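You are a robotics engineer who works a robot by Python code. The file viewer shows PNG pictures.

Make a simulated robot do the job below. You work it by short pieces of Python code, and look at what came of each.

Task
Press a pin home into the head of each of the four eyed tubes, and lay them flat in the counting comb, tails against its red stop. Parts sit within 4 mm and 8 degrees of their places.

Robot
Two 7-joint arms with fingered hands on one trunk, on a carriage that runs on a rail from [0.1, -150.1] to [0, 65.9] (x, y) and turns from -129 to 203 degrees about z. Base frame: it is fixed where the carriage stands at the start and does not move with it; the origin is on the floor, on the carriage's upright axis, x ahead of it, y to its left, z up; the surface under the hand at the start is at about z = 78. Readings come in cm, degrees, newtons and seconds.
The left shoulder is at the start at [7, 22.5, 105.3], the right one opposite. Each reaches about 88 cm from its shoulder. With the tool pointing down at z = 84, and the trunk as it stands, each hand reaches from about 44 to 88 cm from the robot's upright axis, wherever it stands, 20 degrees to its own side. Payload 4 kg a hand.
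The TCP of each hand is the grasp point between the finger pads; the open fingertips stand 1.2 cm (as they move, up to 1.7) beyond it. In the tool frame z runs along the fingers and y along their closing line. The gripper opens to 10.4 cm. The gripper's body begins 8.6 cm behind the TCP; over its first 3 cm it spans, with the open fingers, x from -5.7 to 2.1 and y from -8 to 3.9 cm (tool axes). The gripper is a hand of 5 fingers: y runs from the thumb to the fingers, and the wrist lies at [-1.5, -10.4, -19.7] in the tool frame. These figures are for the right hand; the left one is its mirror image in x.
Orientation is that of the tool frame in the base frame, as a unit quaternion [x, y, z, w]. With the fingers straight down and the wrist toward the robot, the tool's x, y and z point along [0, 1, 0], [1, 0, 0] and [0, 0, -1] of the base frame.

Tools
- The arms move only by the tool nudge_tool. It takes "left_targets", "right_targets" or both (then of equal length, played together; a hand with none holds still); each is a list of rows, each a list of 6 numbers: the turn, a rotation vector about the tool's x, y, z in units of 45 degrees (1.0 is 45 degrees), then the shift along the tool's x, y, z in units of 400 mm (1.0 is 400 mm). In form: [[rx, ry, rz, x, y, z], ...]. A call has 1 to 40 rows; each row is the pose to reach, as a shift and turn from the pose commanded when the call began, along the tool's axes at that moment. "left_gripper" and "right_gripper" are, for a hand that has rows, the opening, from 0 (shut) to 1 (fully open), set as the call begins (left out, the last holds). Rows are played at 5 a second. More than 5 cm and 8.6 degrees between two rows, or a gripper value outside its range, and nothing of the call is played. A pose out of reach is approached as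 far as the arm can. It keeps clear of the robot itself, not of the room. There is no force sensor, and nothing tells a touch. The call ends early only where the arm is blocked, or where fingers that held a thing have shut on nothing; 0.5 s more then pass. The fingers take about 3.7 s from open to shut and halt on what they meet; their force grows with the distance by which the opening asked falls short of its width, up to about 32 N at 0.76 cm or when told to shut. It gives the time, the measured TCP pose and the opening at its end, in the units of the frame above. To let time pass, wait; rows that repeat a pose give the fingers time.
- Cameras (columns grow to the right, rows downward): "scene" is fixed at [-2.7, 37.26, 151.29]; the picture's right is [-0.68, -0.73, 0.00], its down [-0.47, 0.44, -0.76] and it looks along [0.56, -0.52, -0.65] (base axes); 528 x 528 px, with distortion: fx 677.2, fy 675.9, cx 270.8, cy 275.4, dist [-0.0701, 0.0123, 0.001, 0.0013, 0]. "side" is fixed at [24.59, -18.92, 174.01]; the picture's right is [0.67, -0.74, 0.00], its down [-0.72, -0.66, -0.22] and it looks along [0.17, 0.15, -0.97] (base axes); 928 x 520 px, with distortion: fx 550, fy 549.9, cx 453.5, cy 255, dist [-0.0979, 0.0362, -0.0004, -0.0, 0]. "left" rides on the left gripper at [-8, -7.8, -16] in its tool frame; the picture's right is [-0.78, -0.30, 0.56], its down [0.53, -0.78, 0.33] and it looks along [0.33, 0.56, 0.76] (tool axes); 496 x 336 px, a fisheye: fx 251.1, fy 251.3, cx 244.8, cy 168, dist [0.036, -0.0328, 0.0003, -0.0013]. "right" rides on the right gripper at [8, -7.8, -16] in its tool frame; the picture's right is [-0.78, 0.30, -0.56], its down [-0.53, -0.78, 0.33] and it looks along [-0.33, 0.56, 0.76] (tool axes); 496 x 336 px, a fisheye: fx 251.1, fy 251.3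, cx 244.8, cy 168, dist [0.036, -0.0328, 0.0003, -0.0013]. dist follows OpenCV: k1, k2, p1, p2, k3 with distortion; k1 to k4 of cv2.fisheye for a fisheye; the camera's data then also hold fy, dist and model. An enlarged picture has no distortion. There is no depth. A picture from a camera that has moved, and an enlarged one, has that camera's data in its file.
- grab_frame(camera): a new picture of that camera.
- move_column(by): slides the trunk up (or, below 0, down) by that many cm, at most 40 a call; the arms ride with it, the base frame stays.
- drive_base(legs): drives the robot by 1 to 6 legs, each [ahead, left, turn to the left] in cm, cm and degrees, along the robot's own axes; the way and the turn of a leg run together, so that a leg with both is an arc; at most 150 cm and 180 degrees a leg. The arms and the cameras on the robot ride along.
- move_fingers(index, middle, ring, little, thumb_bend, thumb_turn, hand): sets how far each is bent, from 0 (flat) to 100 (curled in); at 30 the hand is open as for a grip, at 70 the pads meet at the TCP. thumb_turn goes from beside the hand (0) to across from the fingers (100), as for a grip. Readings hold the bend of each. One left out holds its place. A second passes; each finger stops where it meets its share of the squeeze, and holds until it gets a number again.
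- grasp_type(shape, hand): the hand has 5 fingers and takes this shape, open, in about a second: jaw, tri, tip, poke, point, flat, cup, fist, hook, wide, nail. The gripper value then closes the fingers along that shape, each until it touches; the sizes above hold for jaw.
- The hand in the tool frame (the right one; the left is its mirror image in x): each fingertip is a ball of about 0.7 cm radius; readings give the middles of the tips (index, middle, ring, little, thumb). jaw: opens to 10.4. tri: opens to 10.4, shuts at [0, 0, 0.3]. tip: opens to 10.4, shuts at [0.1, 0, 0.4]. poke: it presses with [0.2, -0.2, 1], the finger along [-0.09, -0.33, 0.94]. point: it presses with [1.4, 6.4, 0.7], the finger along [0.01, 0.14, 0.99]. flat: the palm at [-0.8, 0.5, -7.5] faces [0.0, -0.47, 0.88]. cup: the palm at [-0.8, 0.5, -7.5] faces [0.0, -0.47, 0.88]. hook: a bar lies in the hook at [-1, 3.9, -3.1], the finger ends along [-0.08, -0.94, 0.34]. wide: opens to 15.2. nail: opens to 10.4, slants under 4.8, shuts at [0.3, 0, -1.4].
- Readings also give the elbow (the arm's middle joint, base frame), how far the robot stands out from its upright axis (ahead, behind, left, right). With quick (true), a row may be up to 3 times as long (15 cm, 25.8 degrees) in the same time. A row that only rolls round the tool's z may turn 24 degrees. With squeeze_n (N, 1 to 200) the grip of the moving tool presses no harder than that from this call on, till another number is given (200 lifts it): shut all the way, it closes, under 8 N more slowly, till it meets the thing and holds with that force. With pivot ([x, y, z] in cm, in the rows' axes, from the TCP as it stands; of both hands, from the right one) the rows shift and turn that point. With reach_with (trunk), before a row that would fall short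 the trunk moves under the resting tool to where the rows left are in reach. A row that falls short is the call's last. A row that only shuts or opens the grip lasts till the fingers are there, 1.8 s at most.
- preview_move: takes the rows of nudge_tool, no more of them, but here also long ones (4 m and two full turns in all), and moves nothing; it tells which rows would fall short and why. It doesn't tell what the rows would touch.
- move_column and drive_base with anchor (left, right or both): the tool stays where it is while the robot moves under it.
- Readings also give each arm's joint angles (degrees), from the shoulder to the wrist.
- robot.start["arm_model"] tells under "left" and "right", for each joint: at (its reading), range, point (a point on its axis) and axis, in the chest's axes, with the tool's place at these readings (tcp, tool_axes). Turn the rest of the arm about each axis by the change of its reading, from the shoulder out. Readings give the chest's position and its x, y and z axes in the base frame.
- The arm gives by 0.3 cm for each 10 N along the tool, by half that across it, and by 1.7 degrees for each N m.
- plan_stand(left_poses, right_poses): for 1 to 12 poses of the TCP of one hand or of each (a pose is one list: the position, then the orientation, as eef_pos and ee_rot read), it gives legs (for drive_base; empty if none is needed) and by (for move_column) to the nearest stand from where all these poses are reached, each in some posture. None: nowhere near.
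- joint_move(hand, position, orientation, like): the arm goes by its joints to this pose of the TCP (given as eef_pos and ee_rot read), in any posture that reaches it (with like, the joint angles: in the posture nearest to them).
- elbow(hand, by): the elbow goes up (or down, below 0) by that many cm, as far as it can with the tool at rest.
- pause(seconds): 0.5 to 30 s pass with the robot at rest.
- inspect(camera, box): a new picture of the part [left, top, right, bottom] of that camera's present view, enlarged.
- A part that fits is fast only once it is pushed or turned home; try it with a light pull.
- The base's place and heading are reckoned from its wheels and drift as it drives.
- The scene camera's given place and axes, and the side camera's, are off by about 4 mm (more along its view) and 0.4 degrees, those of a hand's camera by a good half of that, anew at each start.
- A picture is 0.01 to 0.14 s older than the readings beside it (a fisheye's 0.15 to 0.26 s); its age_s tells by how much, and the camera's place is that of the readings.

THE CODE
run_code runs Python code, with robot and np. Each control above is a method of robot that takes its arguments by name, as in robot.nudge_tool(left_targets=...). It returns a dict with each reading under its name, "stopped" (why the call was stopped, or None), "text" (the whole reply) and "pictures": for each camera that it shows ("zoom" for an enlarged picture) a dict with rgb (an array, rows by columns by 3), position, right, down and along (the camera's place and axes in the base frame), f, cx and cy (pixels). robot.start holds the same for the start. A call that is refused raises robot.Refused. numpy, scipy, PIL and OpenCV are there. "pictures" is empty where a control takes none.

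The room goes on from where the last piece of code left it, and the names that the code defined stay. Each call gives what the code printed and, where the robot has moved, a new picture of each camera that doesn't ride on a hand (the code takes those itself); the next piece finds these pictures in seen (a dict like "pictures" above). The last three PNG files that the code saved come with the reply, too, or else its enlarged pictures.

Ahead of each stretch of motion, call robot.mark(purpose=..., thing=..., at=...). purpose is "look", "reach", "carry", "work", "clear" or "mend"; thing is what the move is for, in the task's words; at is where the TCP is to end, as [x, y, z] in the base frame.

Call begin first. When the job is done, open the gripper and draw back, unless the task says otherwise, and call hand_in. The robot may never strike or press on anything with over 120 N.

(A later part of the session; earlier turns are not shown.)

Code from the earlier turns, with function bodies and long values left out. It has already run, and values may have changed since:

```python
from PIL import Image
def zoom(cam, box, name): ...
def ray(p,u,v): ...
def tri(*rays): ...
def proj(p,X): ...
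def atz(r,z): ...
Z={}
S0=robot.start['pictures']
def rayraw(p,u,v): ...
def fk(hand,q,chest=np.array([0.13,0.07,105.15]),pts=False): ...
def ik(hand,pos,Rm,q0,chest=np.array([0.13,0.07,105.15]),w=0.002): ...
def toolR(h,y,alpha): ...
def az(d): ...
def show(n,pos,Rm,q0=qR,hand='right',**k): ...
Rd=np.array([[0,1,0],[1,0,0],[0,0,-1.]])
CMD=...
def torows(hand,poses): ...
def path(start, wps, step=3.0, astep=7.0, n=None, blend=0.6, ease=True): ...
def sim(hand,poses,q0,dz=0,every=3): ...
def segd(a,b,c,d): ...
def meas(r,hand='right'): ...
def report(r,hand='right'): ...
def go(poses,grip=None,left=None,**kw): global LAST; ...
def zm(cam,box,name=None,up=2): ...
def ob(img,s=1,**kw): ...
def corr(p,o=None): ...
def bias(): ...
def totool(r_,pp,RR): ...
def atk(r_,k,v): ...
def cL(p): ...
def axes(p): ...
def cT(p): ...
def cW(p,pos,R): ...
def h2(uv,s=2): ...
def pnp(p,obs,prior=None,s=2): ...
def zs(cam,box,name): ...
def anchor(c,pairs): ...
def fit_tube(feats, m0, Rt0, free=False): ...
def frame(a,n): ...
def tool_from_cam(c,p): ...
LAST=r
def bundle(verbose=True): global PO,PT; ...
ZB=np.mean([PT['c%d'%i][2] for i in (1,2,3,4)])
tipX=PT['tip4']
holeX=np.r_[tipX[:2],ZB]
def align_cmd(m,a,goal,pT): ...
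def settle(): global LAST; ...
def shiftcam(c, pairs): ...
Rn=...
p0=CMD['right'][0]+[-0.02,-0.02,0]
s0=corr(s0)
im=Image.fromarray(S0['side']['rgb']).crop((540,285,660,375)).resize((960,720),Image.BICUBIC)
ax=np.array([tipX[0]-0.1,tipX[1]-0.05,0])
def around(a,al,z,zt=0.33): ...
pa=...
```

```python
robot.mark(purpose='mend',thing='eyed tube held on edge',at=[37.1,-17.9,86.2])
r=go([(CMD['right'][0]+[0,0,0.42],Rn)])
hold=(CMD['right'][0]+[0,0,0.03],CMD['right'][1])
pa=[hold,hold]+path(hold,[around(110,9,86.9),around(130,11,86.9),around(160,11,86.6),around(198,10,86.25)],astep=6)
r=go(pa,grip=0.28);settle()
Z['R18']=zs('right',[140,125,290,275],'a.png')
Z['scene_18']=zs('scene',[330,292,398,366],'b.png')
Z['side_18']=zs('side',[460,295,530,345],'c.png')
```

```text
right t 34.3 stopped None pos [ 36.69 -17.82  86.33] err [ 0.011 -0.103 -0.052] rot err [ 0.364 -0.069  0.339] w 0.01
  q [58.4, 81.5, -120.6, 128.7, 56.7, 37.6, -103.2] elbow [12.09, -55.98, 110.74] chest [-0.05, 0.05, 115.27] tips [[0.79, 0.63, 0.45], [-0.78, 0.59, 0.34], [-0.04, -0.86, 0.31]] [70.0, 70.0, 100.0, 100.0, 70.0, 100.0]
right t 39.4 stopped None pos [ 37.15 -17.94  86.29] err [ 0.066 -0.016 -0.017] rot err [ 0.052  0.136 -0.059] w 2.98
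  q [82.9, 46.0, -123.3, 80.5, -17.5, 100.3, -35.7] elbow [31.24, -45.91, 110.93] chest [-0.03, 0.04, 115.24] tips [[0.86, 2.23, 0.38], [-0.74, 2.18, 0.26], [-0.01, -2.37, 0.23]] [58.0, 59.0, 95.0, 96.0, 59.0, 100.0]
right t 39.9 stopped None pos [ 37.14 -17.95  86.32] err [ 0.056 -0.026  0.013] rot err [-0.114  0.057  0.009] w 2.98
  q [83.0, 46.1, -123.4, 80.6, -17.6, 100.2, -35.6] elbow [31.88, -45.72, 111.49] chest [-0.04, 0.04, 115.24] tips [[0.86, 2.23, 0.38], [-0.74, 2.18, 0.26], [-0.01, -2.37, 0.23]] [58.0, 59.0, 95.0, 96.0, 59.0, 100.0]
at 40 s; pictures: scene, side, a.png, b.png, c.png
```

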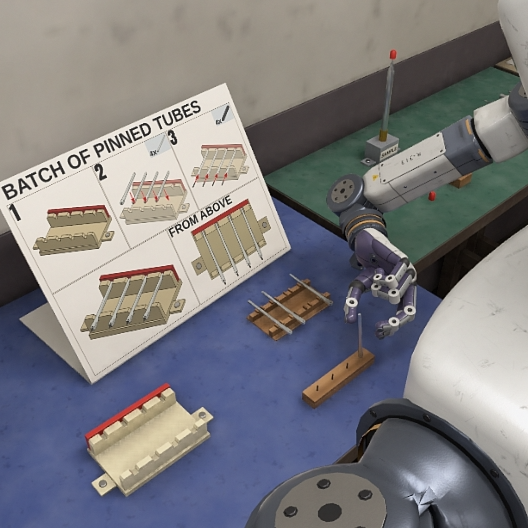

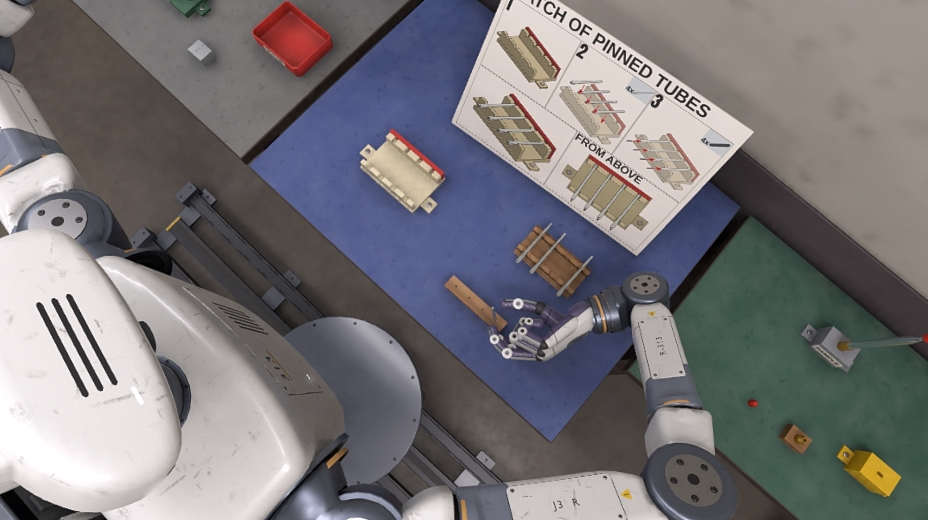

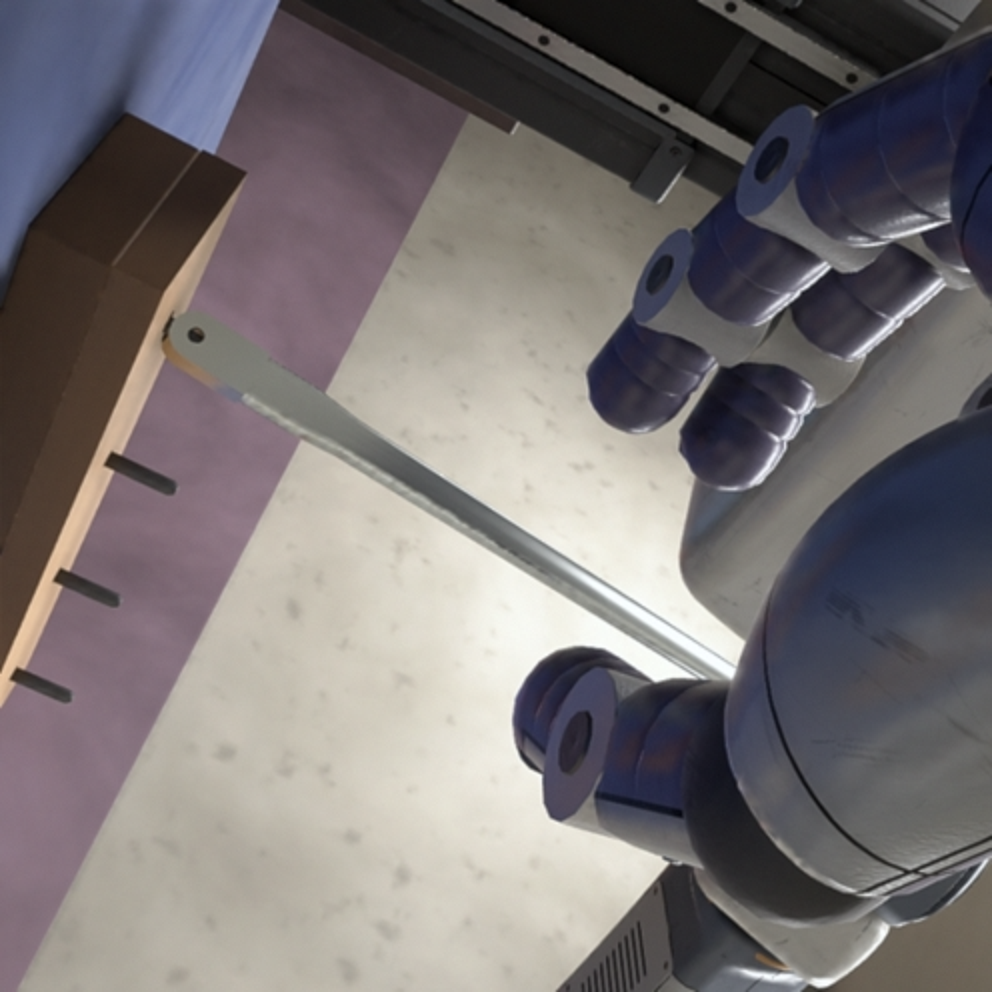

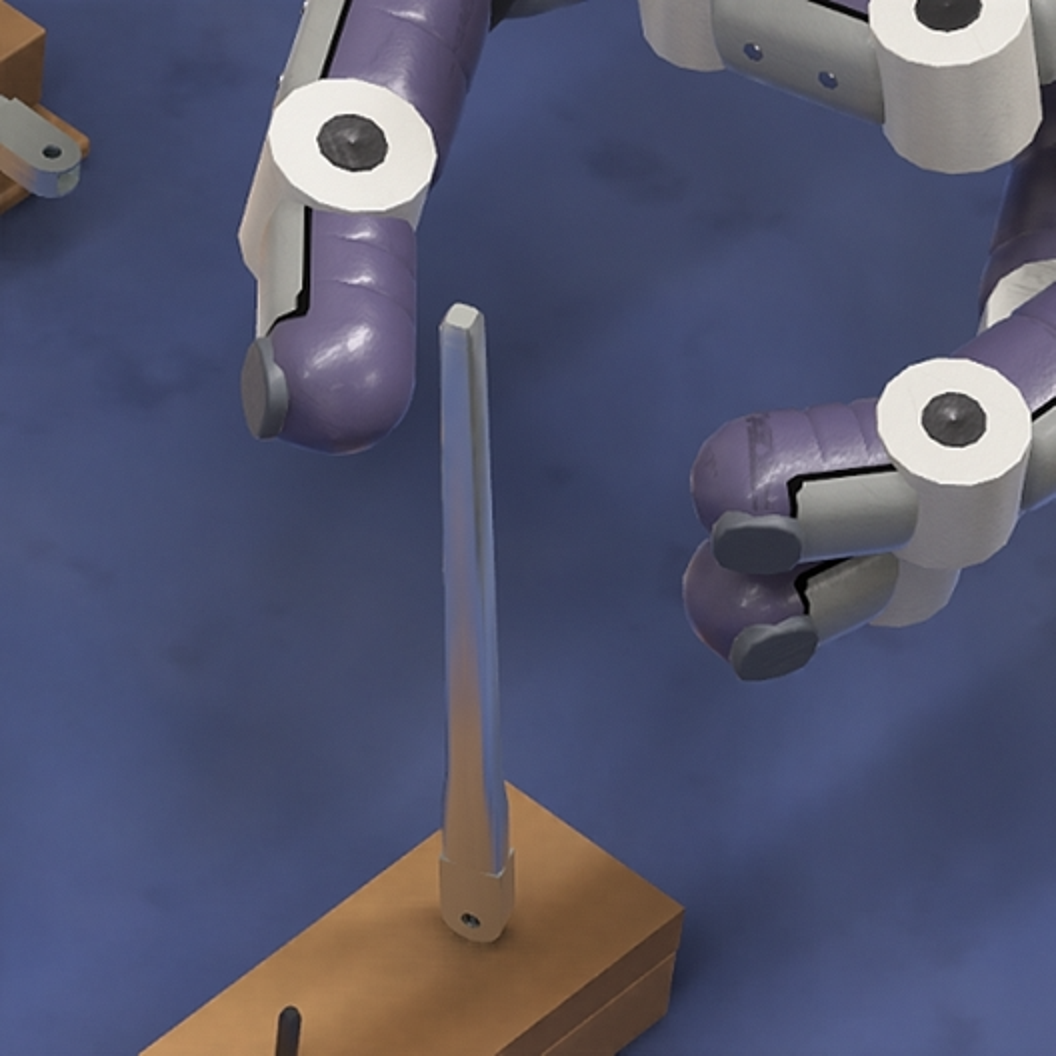

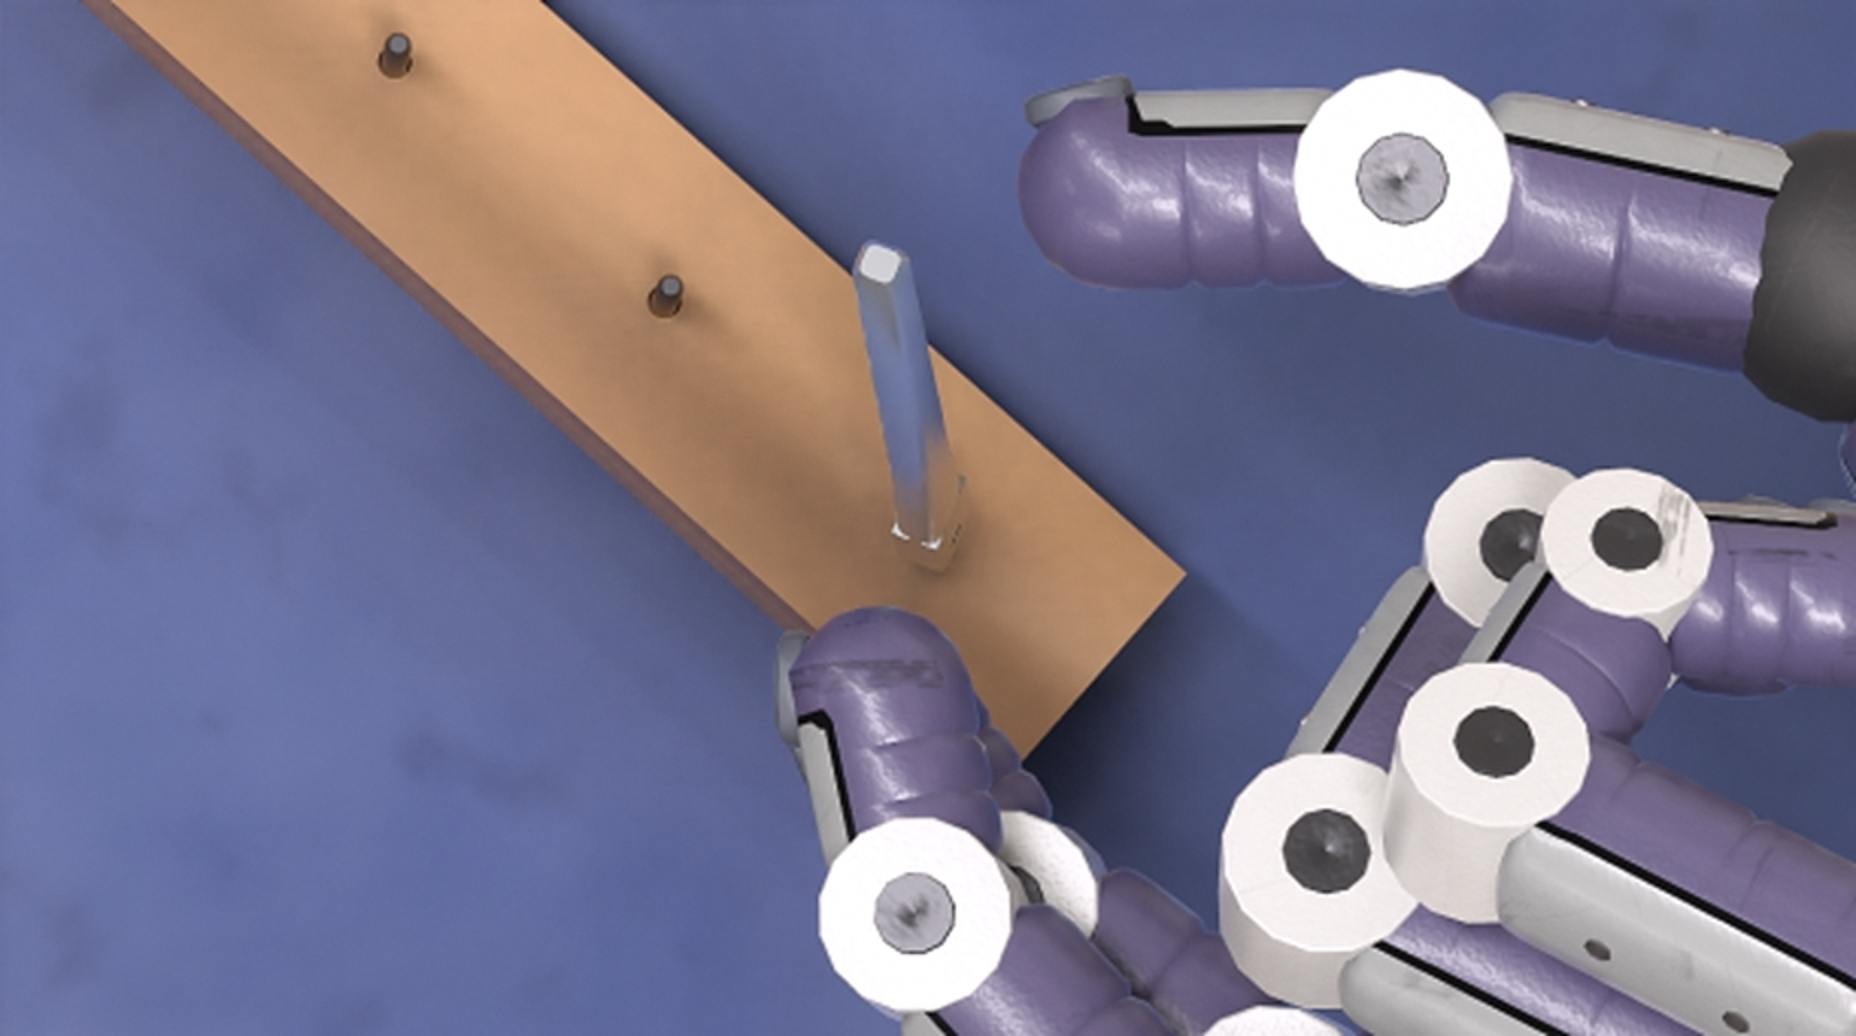

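```python
pT,RT=pnp(Z['R18'],dict(c3=(247,173),c4=(163,294),tip3=(175,488),tip2=(118,601),tip1=(71,696)))
cr=cW(Z['R18'],pT,RT);cs=corr(Z['scene_18']);cd=corr(Z['side_18'])
m,Rt=fit_tube([(cr,'eye',-1,(196,335)),(cr,'line',0,(700,660)),(cs,'eye',1,(470,920)),(cs,'cor',(1,-1),(440,860)),(cs,'cor',(1,1),(498,878)),(cs,'cor',(-1,1),(515,851)),(cs,'tail',0,(462,316)),(cd,'tail',0,(880,263))],holeX,frame([0,0,1],az(110)))
G=m+Rt[:,0]*6.65
Rg=toolR(-Rt[:,0],Rt[:,2],9);pg=G-Rg@np.array([0,-0.05,0.36])
pc=pg-(pT-CMD['right'][0]);print(pg,pc,Rg[:,1],'cam low',(pg+Rg@np.array([10.3,-8,-16.8])))
r=go(path(CMD['right'],[(pc,Rg)],n=4),grip=0.12);settle()
Z['R19']=zs('right',[140,125,290,275],'a.png')
Z['side_19']=zs('side',[460,295,530,345],'c.png')
```

```text
pnp [ 0.114 -0.027  0.011  0.217 -0.012 -0.072] res 1.0227278104745494
res [-0.4  0.2 -1.4  0.5  0.8  0.3 -1.   0.2  0.3 -0.7 -0.2  0.1 -0.5 -0.3  0.6] 
mouth [ 37.102 -17.511  79.722] axis [0.    0.157 0.988] n [-0.309  0.939 -0.149]
[ 37.167 -16.81   86.401] [ 37.052 -16.783  86.39 ] [-0.951 -0.305  0.049] cam low [ 50.402 -32.647  81.268]
right t 41.2 stopped None pos [ 37.07 -16.76  86.34] err [ 0.018  0.023 -0.05 ] rot err [ 0.128 -0.055  0.005] w 1.39
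  q [86.3, 45.4, -124.6, 84.1, -19.1, 96.2, -27.4] elbow [31.87, -45.4, 112.41] chest [-0.04, 0.03, 115.24] tips [[0.8, 0.99, 0.33], [-0.96, 0.9, 0.22], [0.14, -0.84, 0.08]] [69.0, 69.0, 97.0, 98.0, 65.0, 100.0]
right t 41.7 stopped None pos [ 37.06 -16.75  86.36] err [ 0.008  0.033 -0.03 ] rot err [ 0.352 -0.019  0.005] w 0.97
  q [86.3, 45.4, -124.6, 84.1, -19.1, 96.1, -27.4] elbow [31.87, -45.4, 112.41] chest [-0.04, 0.04, 115.24] tips [[0.9, 1.05, 0.32], [-0.92, 1.04, 0.27], [0.07, -0.87, 0.21]] [69.0, 69.0, 100.0, 100.0, 67.0, 100.0]
at 42 s; pictures: scene, side, a.png, c.png
```

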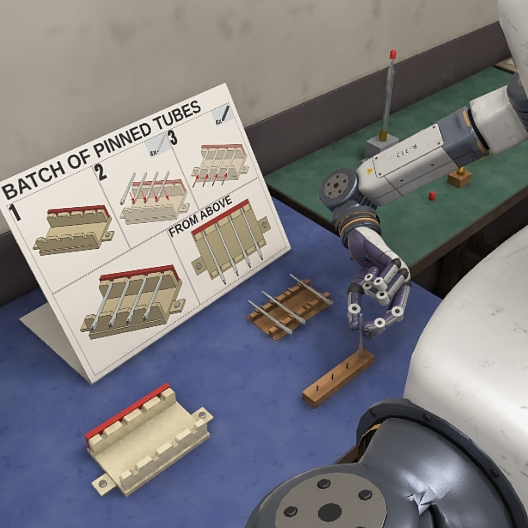

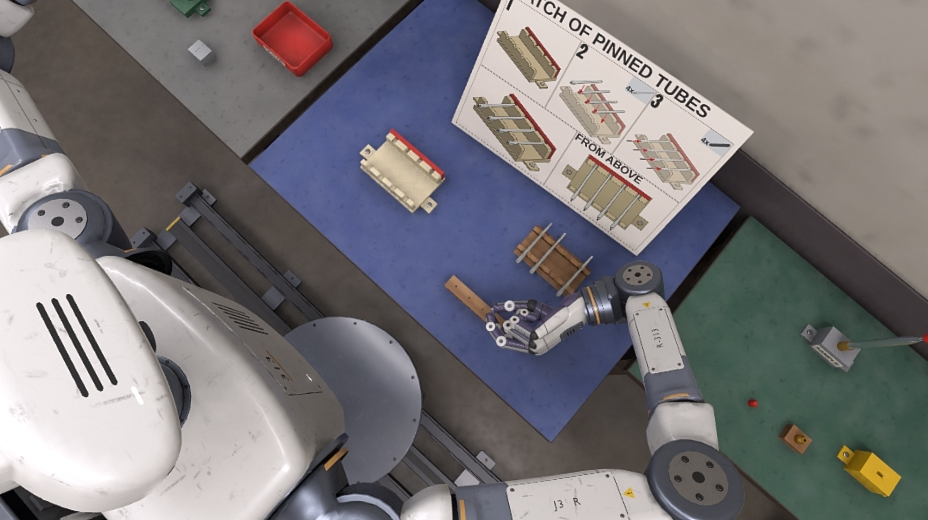

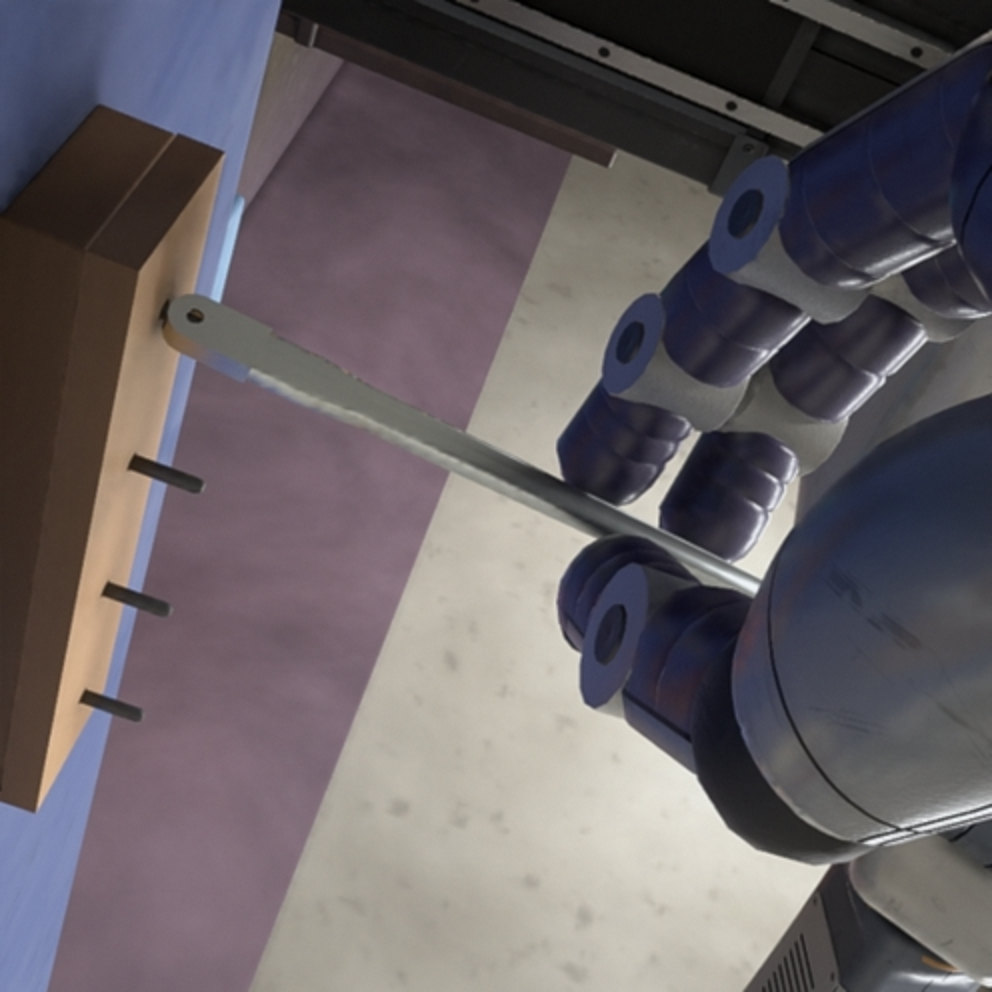

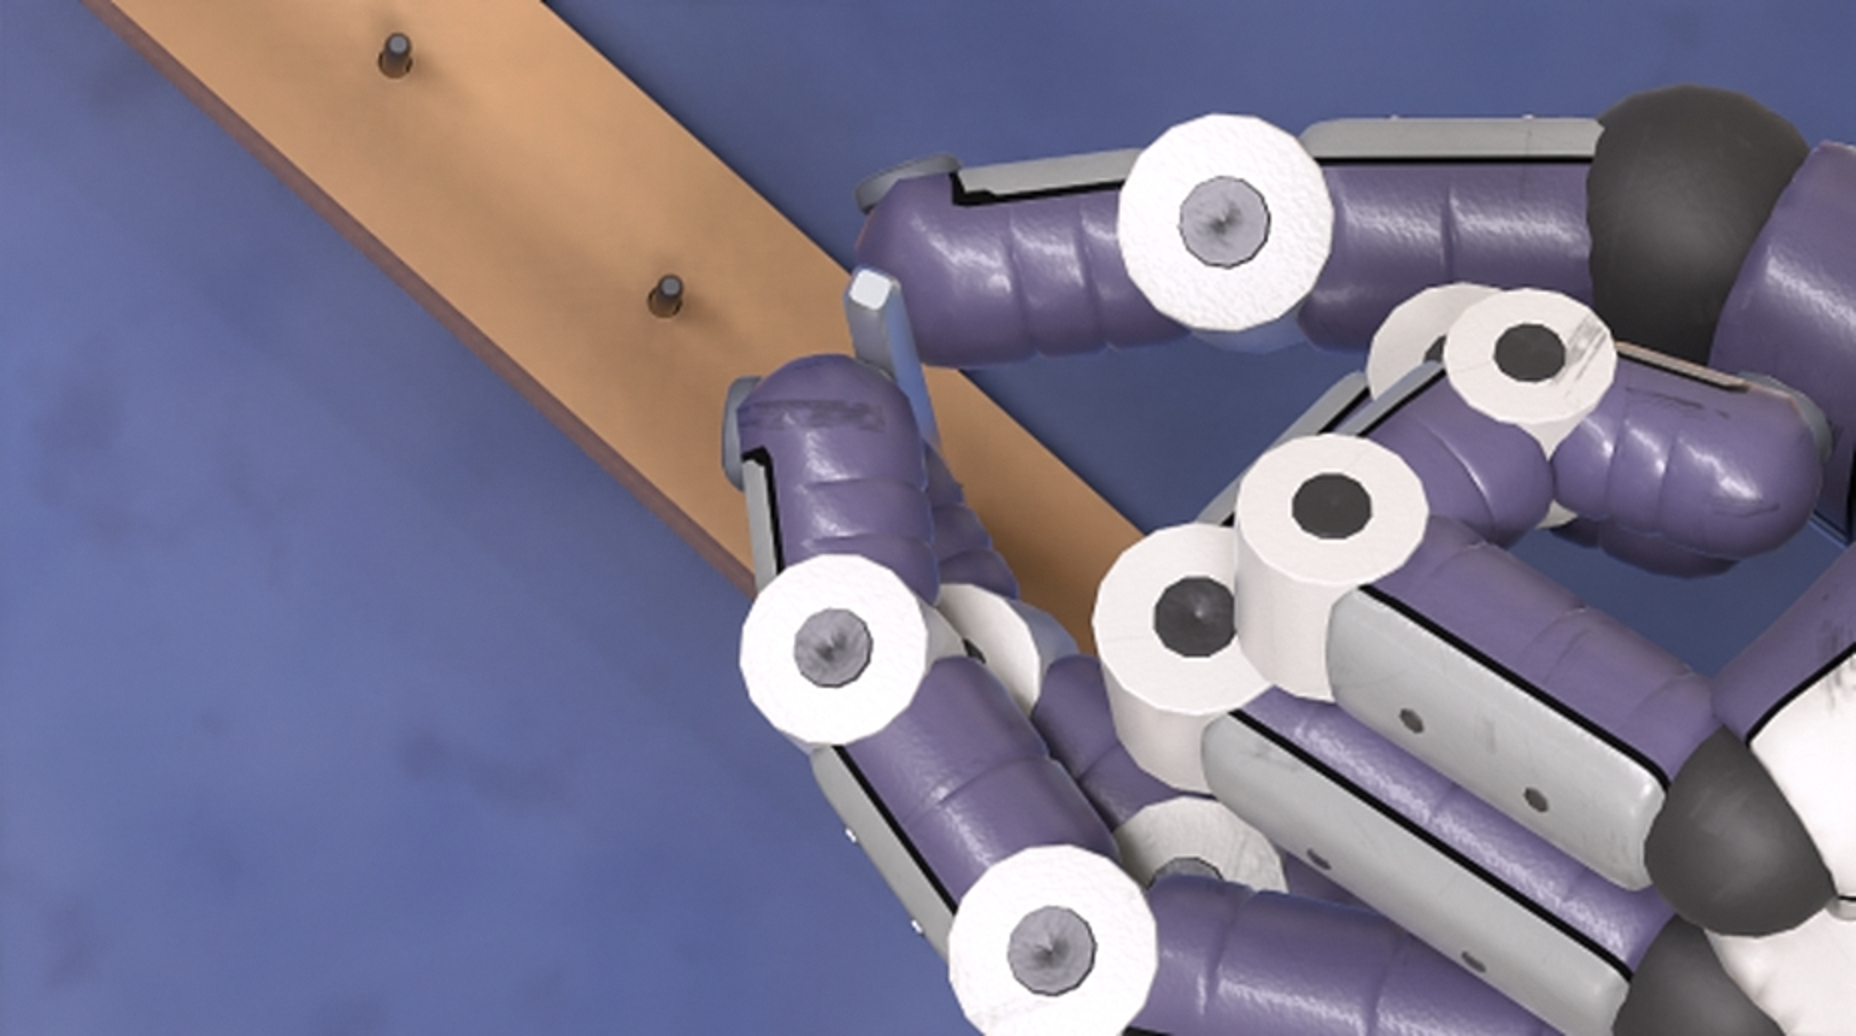

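```python
r=go([(CMD['right'][0],Rg)],grip=0,squeeze_n=7)
tips=np.array(r['right_fingertips'])
if tips[4][1]<-0.4:
    robot.mark(purpose='work',thing='light pull on the pinned tube',at=[37.1,-16.6,87.5])
    p0=CMD['right'][0].copy()
    r=go([(p0+Rt[:,0]*d,Rg) for d in (0.2,0.5,0.85,1.1)])
settle()
Z['R20']=zs('right',[140,125,290,275],'a.png')
Z['R20_b']=zs('right',[135,150,190,205],'b.png')
Z['scene_20']=zs('scene',[330,292,398,366],'c.png')
```

```text
right t 42.6 stopped None pos [ 37.06 -16.75  86.35] err [ 0.008  0.033 -0.04 ] rot err [ 0.352 -0.019  0.005] w 0.95
  q [86.3, 45.4, -124.6, 84.1, -19.1, 96.1, -27.4] elbow [31.87, -45.4, 112.41] chest [-0.04, 0.04, 115.24] tips [[0.81, 0.89, 0.33], [-0.92, 0.68, 0.2], [0.09, -0.83, 0.09]] [70.0, 70.0, 100.0, 100.0, 66.0, 100.0]
right t 43.7 stopped None pos [ 37.09 -16.59  87.5 ] err [0.037 0.02  0.023] rot err [ 0.352 -0.019  0.005] w 0.95
  q [87.5, 46.1, -124.1, 85.5, -18.7, 96.2, -26.0] elbow [31.63, -45.79, 113.12] chest [-0.04, 0.04, 115.24] tips [[0.81, 0.89, 0.33], [-0.92, 0.68, 0.2], [0.09, -0.83, 0.09]] [70.0, 70.0, 100.0, 100.0, 66.0, 100.0]
right t 44.2 stopped None pos [ 37.11 -16.59  87.51] err [0.057 0.02  0.033] rot err [ 0.352 -0.019  0.005] w 0.95
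  q [87.5, 46.1, -124.1, 85.5, -18.7, 96.2, -26.0] elbow [31.63, -45.79, 113.12] chest [-0.04, 0.04, 115.24] tips [[0.81, 0.89, 0.33], [-0.92, 0.68, 0.2], [0.09, -0.83, 0.09]] [70.0, 70.0, 100.0, 100.0, 66.0, 100.0]
at 44 s; pictures: scene, side, a.png, b.png, c.png
```

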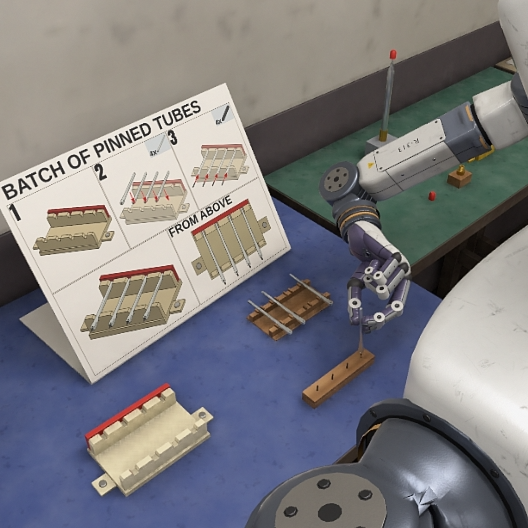

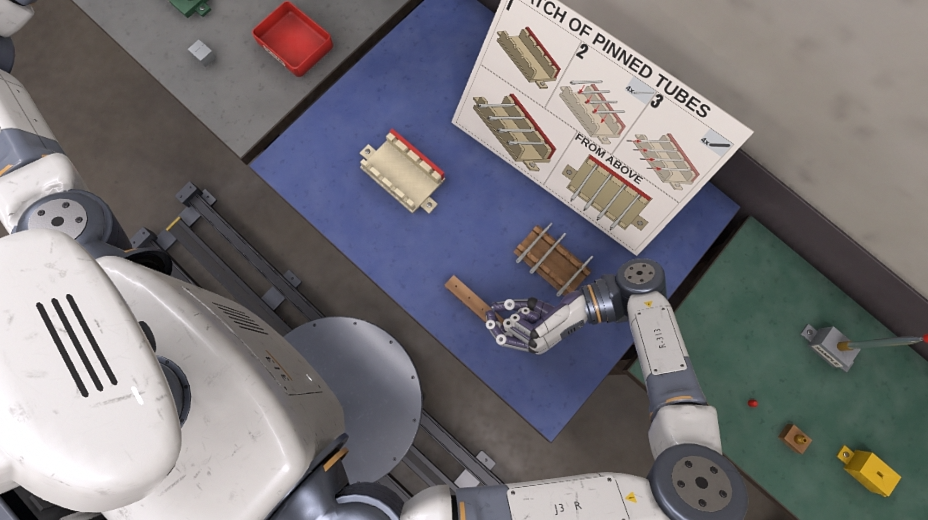

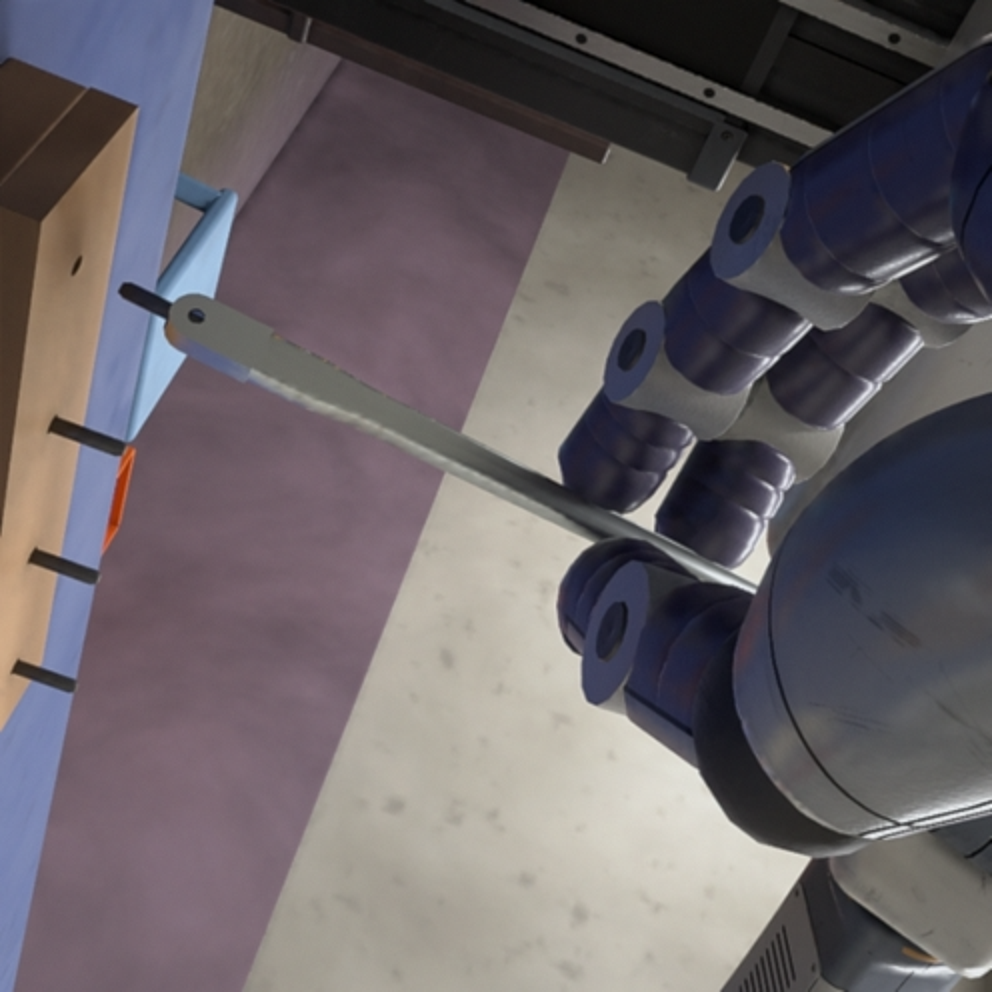

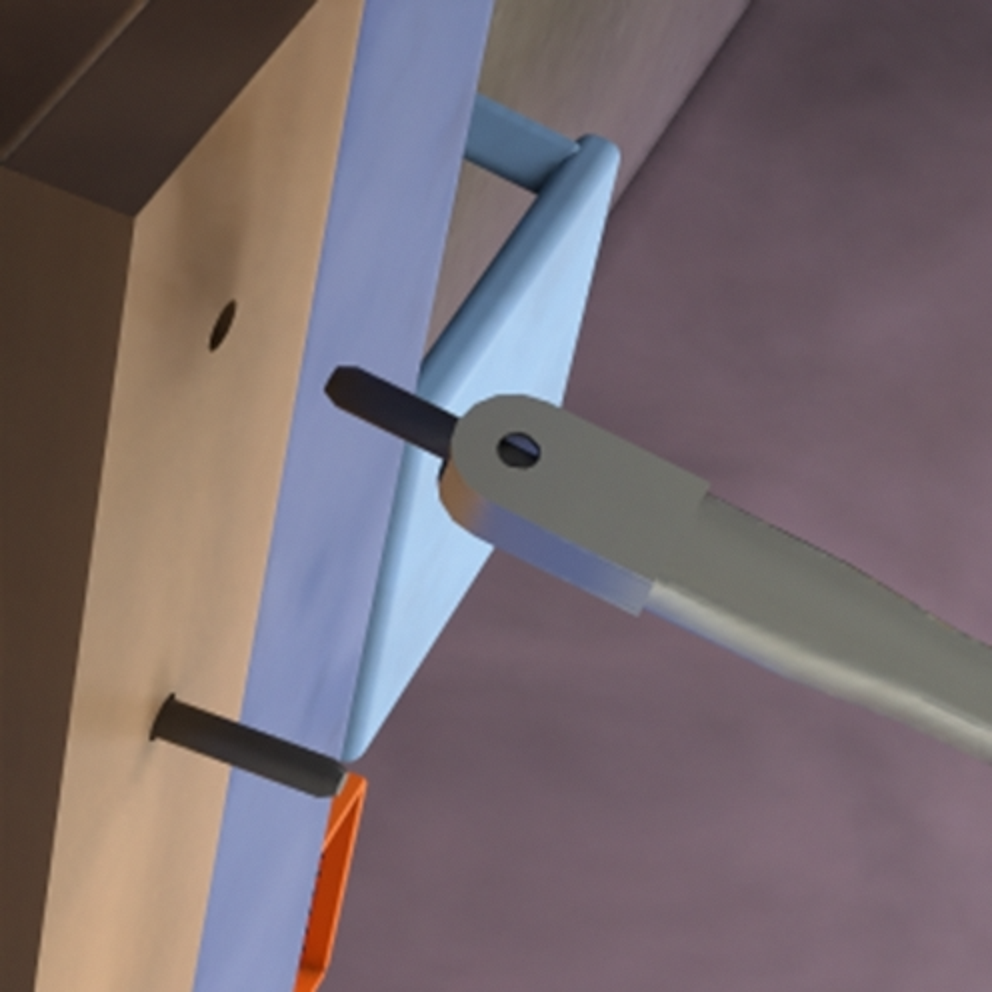

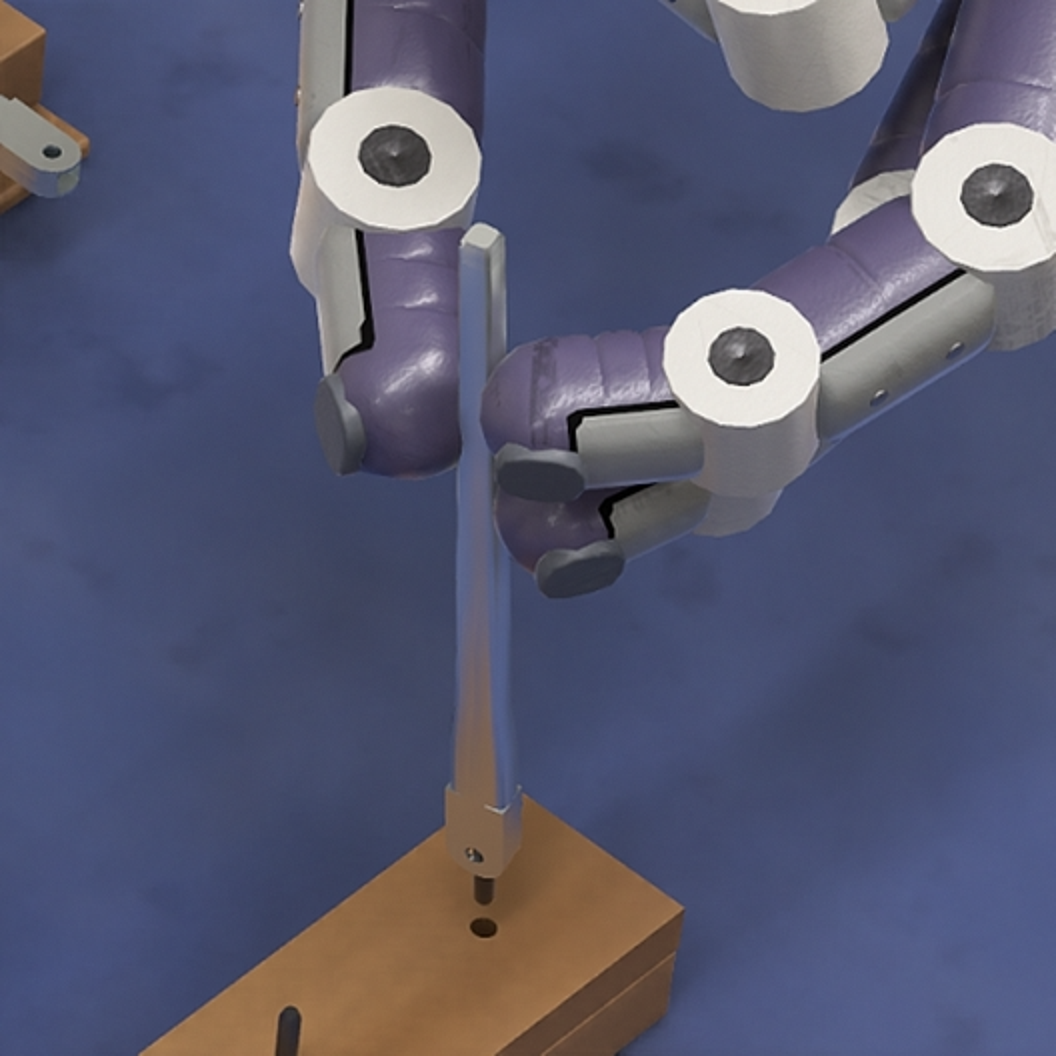

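```python
for i in (1,2,3,4): PT['h%d'%i]=np.r_[PT['tip%d'%i][:2],ZB]
pT,RT=pnp(Z['R20'],dict(c3=(138,106),c4=(41,223),tip3=(125,449),tip2=(99,578),tip1=(75,686),h4=(77,265)))
cr=shiftcam(cW(Z['R20_b'],pT,RT),[(PT['h4'],(223,325))]);cra=cW(Z['R20'],pT,RT);cs=corr(Z['scene_20'])
m,Rt=fit_tube([(cr,'eye',-1,(518,450)),(cr,'cor',(-1,1),(711,484)),(cr,'cor',(-1,-1),(655,580)),(cr,'cor',(1,-1),(637,614)),(cra,'line',0,(520,489)),
 (cs,'eye',1,(474,855)),(cs,'cor',(1,-1),(445,788)),(cs,'cor',(1,1),(502,811)),(cs,'cor',(-1,1),(523,787)),(cs,'tail',0,(482,236))],holeX+[0,0,1],frame([0,0.15,1],az(105)))
def along(c,uv,m,a):
    o,d=ray(c,*h2(uv));s=np.linalg.lstsq(np.c_[a,-d],o-m,rcond=None)[0];return s[0]
print('protrusion',-along(cr,(328,380),m,Rt[:,0]))
m_t=RT.T@(m-pT);Rt_t=RT.T@Rt;print(m_t,Rt_t)
pn,Rn=align_cmd(m,Rt[:,0],np.array([37.08,-16.4,ZB+0.8]),pT);print(pn,'cam low',pn+Rn@np.array([10.3,-8,-16.8]))
```

```text
pnp [ 0.137 -0.045  0.011  0.34  -0.03   0.012] res 0.7217294101765219
shift [ 0.006  0.001 -0.013] [array([0., 0.])]
res [-0.3 -0.1 -0.9  0.3  0.4  0.2  0.9 -0.6  1.4  0.  -0.2  0.5 -0.1 -0.1  0.8 -1.4 -0.5 -0.6 -0.1] 
mouth [ 37.047 -17.36   80.844] axis [-0.008  0.145  0.989] n [-0.225  0.964 -0.143]
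protrusion 0.6617870106642741
[6.54  0.044 1.374] [[-0.987 -0.159 -0.005]
 [ 0.009 -0.087  0.996]
 [-0.159  0.983  0.088]]
[ 37.139 -16.62   87.112] cam low [ 50.324 -31.538  79.633]
at 44 s; pictures: none, as the robot has not moved
```

```python
robot.mark(purpose='work',thing='pin home into the eyed tube',at=list(map(float,pn-[0,0,0.6])))
r=go(path(CMD['right'],[(pn,Rn)],n=3)+[(pn-[0,0,z],Rn) for z in (0.25,0.5,0.75,0.95)]);settle()
Z['R21']=zs('right',[140,125,290,275],'a.png')
Z['R21_b']=zs('right',[135,150,190,205],'b.png')
Z['scene_21']=zs('scene',[330,292,398,366],'c.png')
```

```text
right t 45.9 stopped None pos [ 37.12 -16.64  86.27] err [-0.019 -0.02   0.108] rot err [ 0.099 -0.171  0.045] w 0.94
  q [82.7, 44.7, -123.3, 80.8, -16.4, 99.3, -35.0] elbow [32.07, -45.22, 110.91] chest [-0.08, -0.05, 115.19] tips [[0.82, 0.76, 0.31], [-0.92, 0.68, 0.2], [-0.05, -0.8, 0.16]] [70.0, 70.0, 100.0, 100.0, 66.0, 100.0]
right t 46.4 stopped None pos [ 37.13 -16.64  86.26] err [-0.009 -0.02   0.098] rot err [-0.015 -0.18   0.157] w 0.84
  q [82.7, 44.7, -123.3, 80.8, -16.4, 99.3, -35.0] elbow [32.07, -45.22, 110.91] chest [-0.07, -0.05, 115.19] tips [[0.82, 0.76, 0.31], [-0.92, 0.68, 0.2], [-0.02, -0.78, 0.21]] [70.0, 70.0, 100.0, 100.0, 67.0, 100.0]
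at 46 s; pictures: scene, side, a.png, b.png, c.png
```

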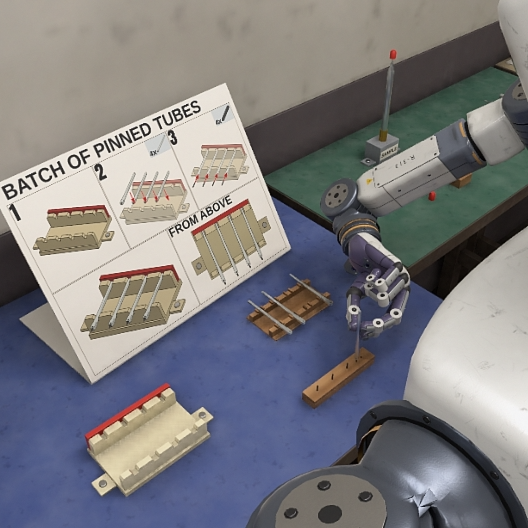

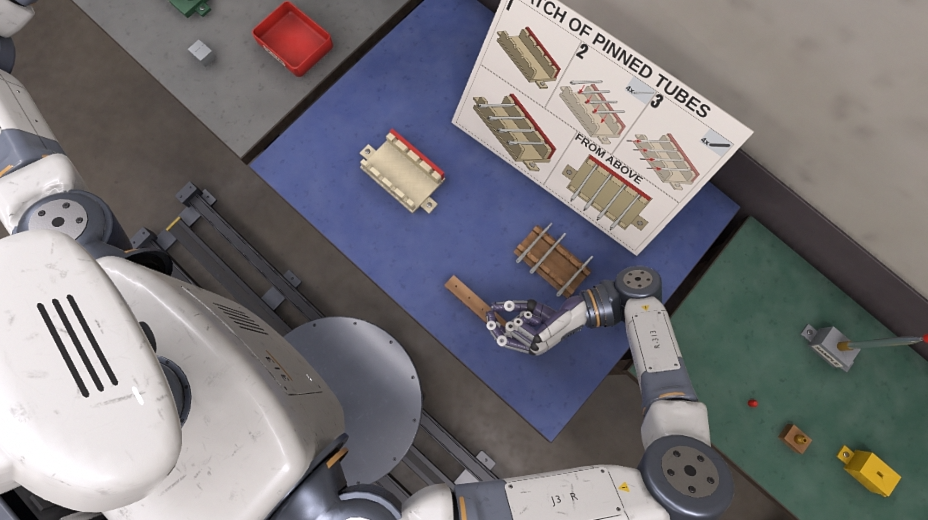

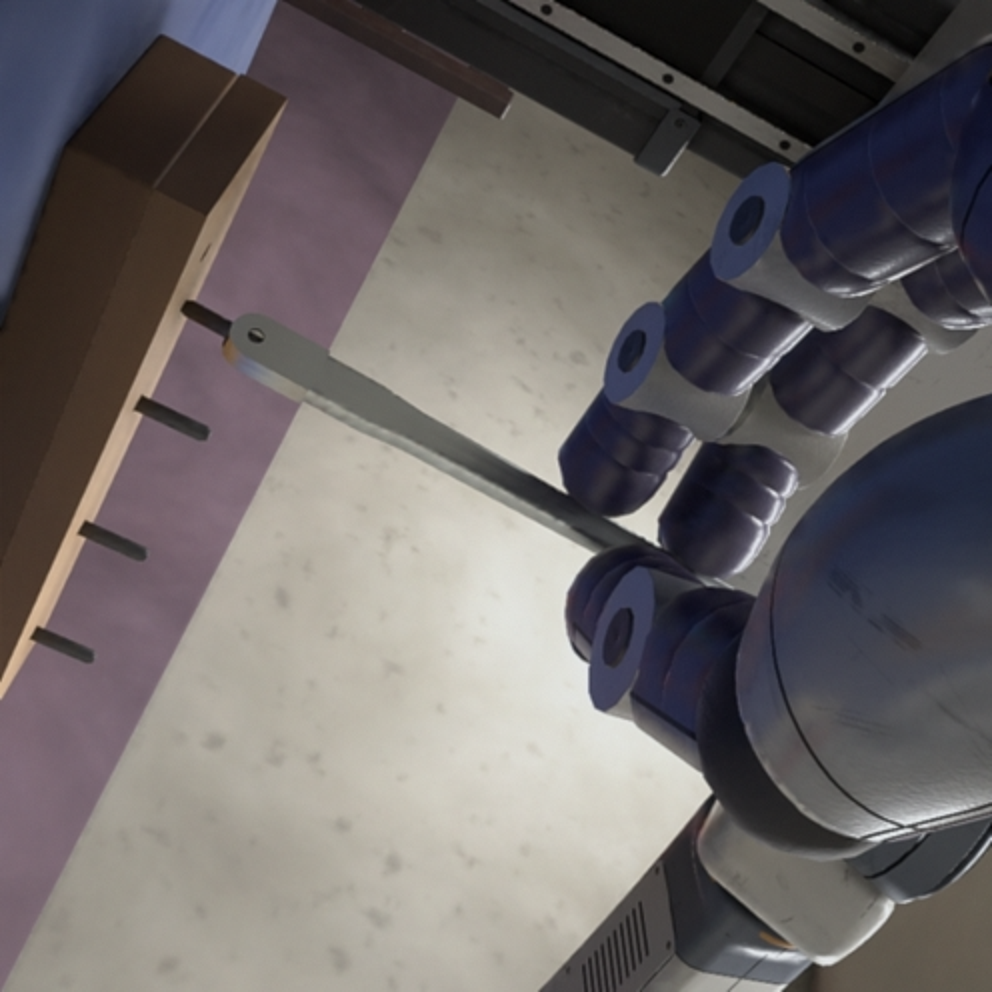

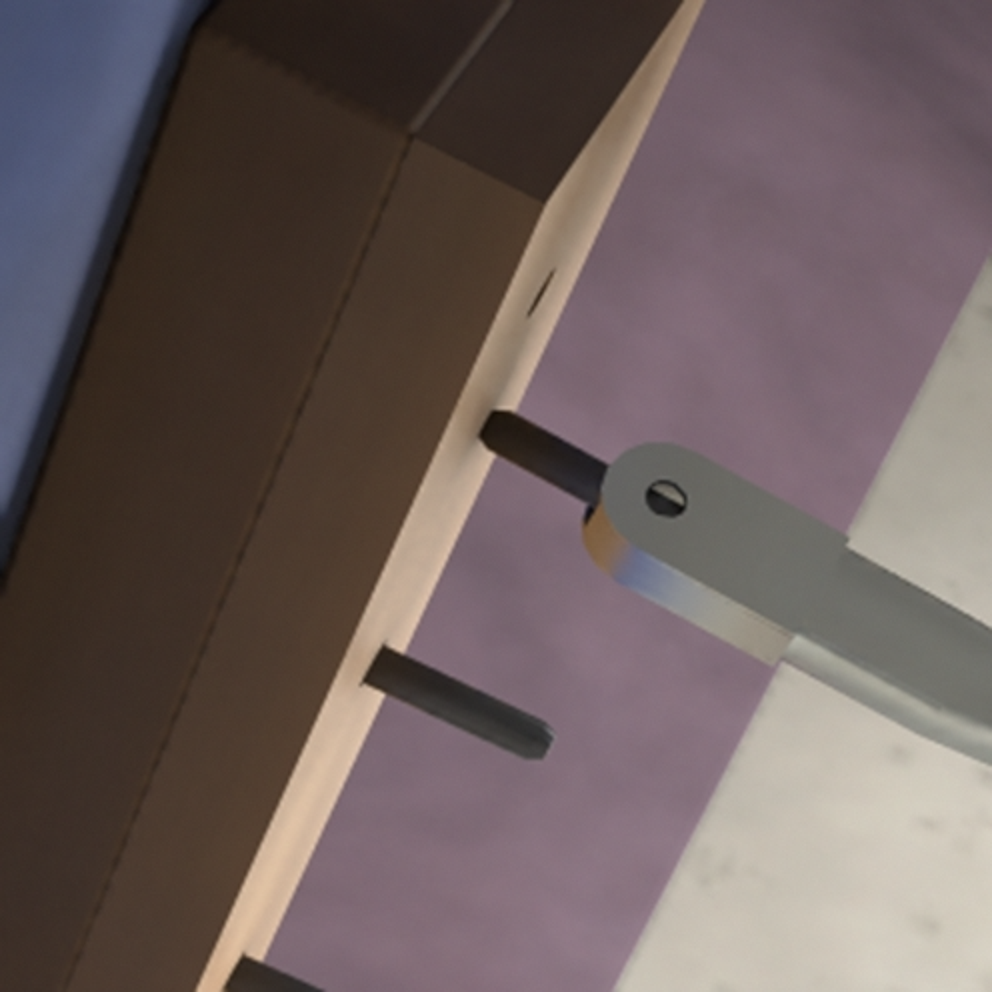

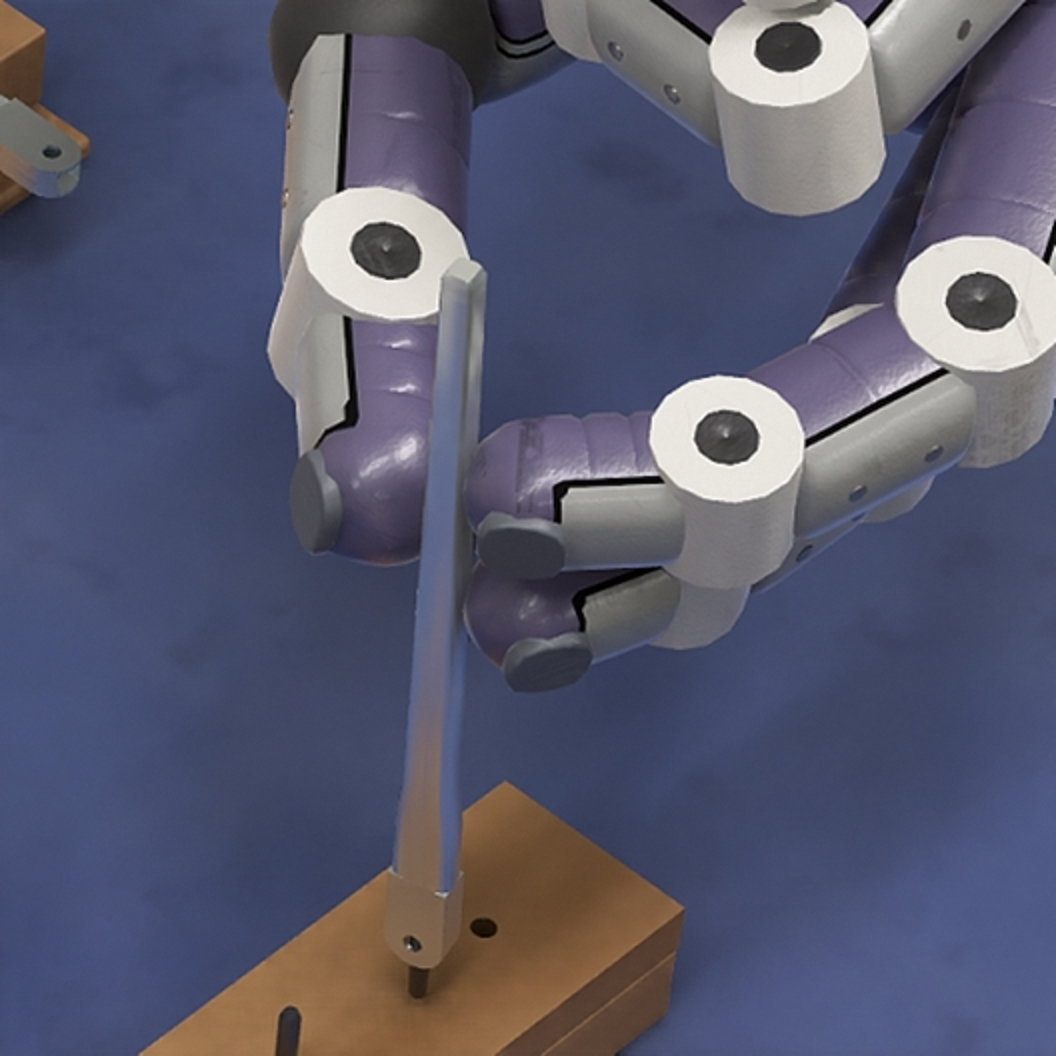

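```python
pT,RT=pnp(Z['R21'],dict(c3=(288,99),c4=(208,217),tip3=(208,435),tip2=(145,555),tip1=(93,657),h4=(205,251)))
cr=shiftcam(cW(Z['R21_b'],pT,RT),[(PT['h4'],(541,293))]);cra=cW(Z['R21'],pT,RT);cs=corr(Z['scene_21'])
m,Rt=fit_tube([(cr,'eye',-1,(666,498)),(cr,'cor',(-1,1),(850,539)),(cr,'cor',(-1,-1),(794,635)),(cr,'cor',(1,-1),(773,667)),(cra,'line',0,(520,495)),
 (cs,'eye',1,(411,943)),(cs,'cor',(1,-1),(389,870)),(cs,'cor',(1,1),(445,895)),(cs,'cor',(-1,1),(465,870)),(cs,'tail',0,(463,271))],holeX+[0,1,0.6],frame([0,0,1],az(105)))
print('protrusion',-along(cr,(482,424),m,Rt[:,0]))
m_t=RT.T@(m-pT);Rt_t=RT.T@Rt;print(m_t,Rt_t,atk((m_t,Rt_t[:,0]),0,0))
Z['side_21']=zs('side',[460,295,530,345],'c.png')
_=zs('side',[590,200,630,236],'a.png')
```

```text
pnp [ 0.13  -0.     0.077  0.262 -0.069  0.071] res 0.8358094006810575
shift [ 0.005  0.003 -0.013] [array([0., 0.])]
res [-0.7  0.8 -0.9  0.9  0.9 -0.1  0.3 -1.2  1.2  1.3 -0.4  0.1 -0.1 -0.   0.1 -0.7  0.3 -0.4 -0.1] 
mouth [ 36.961 -16.412  80.293] axis [0.012 0.055 0.998] n [-0.221  0.974 -0.051]
protrusion 0.6511155845658481
[5.822 0.174 1.248] [[-0.993 -0.11  -0.03 ]
 [-0.019 -0.094  0.995]
 [-0.113  0.989  0.091]] [0.    0.06  0.589]
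at 46 s; pictures: c.png, a.png
```

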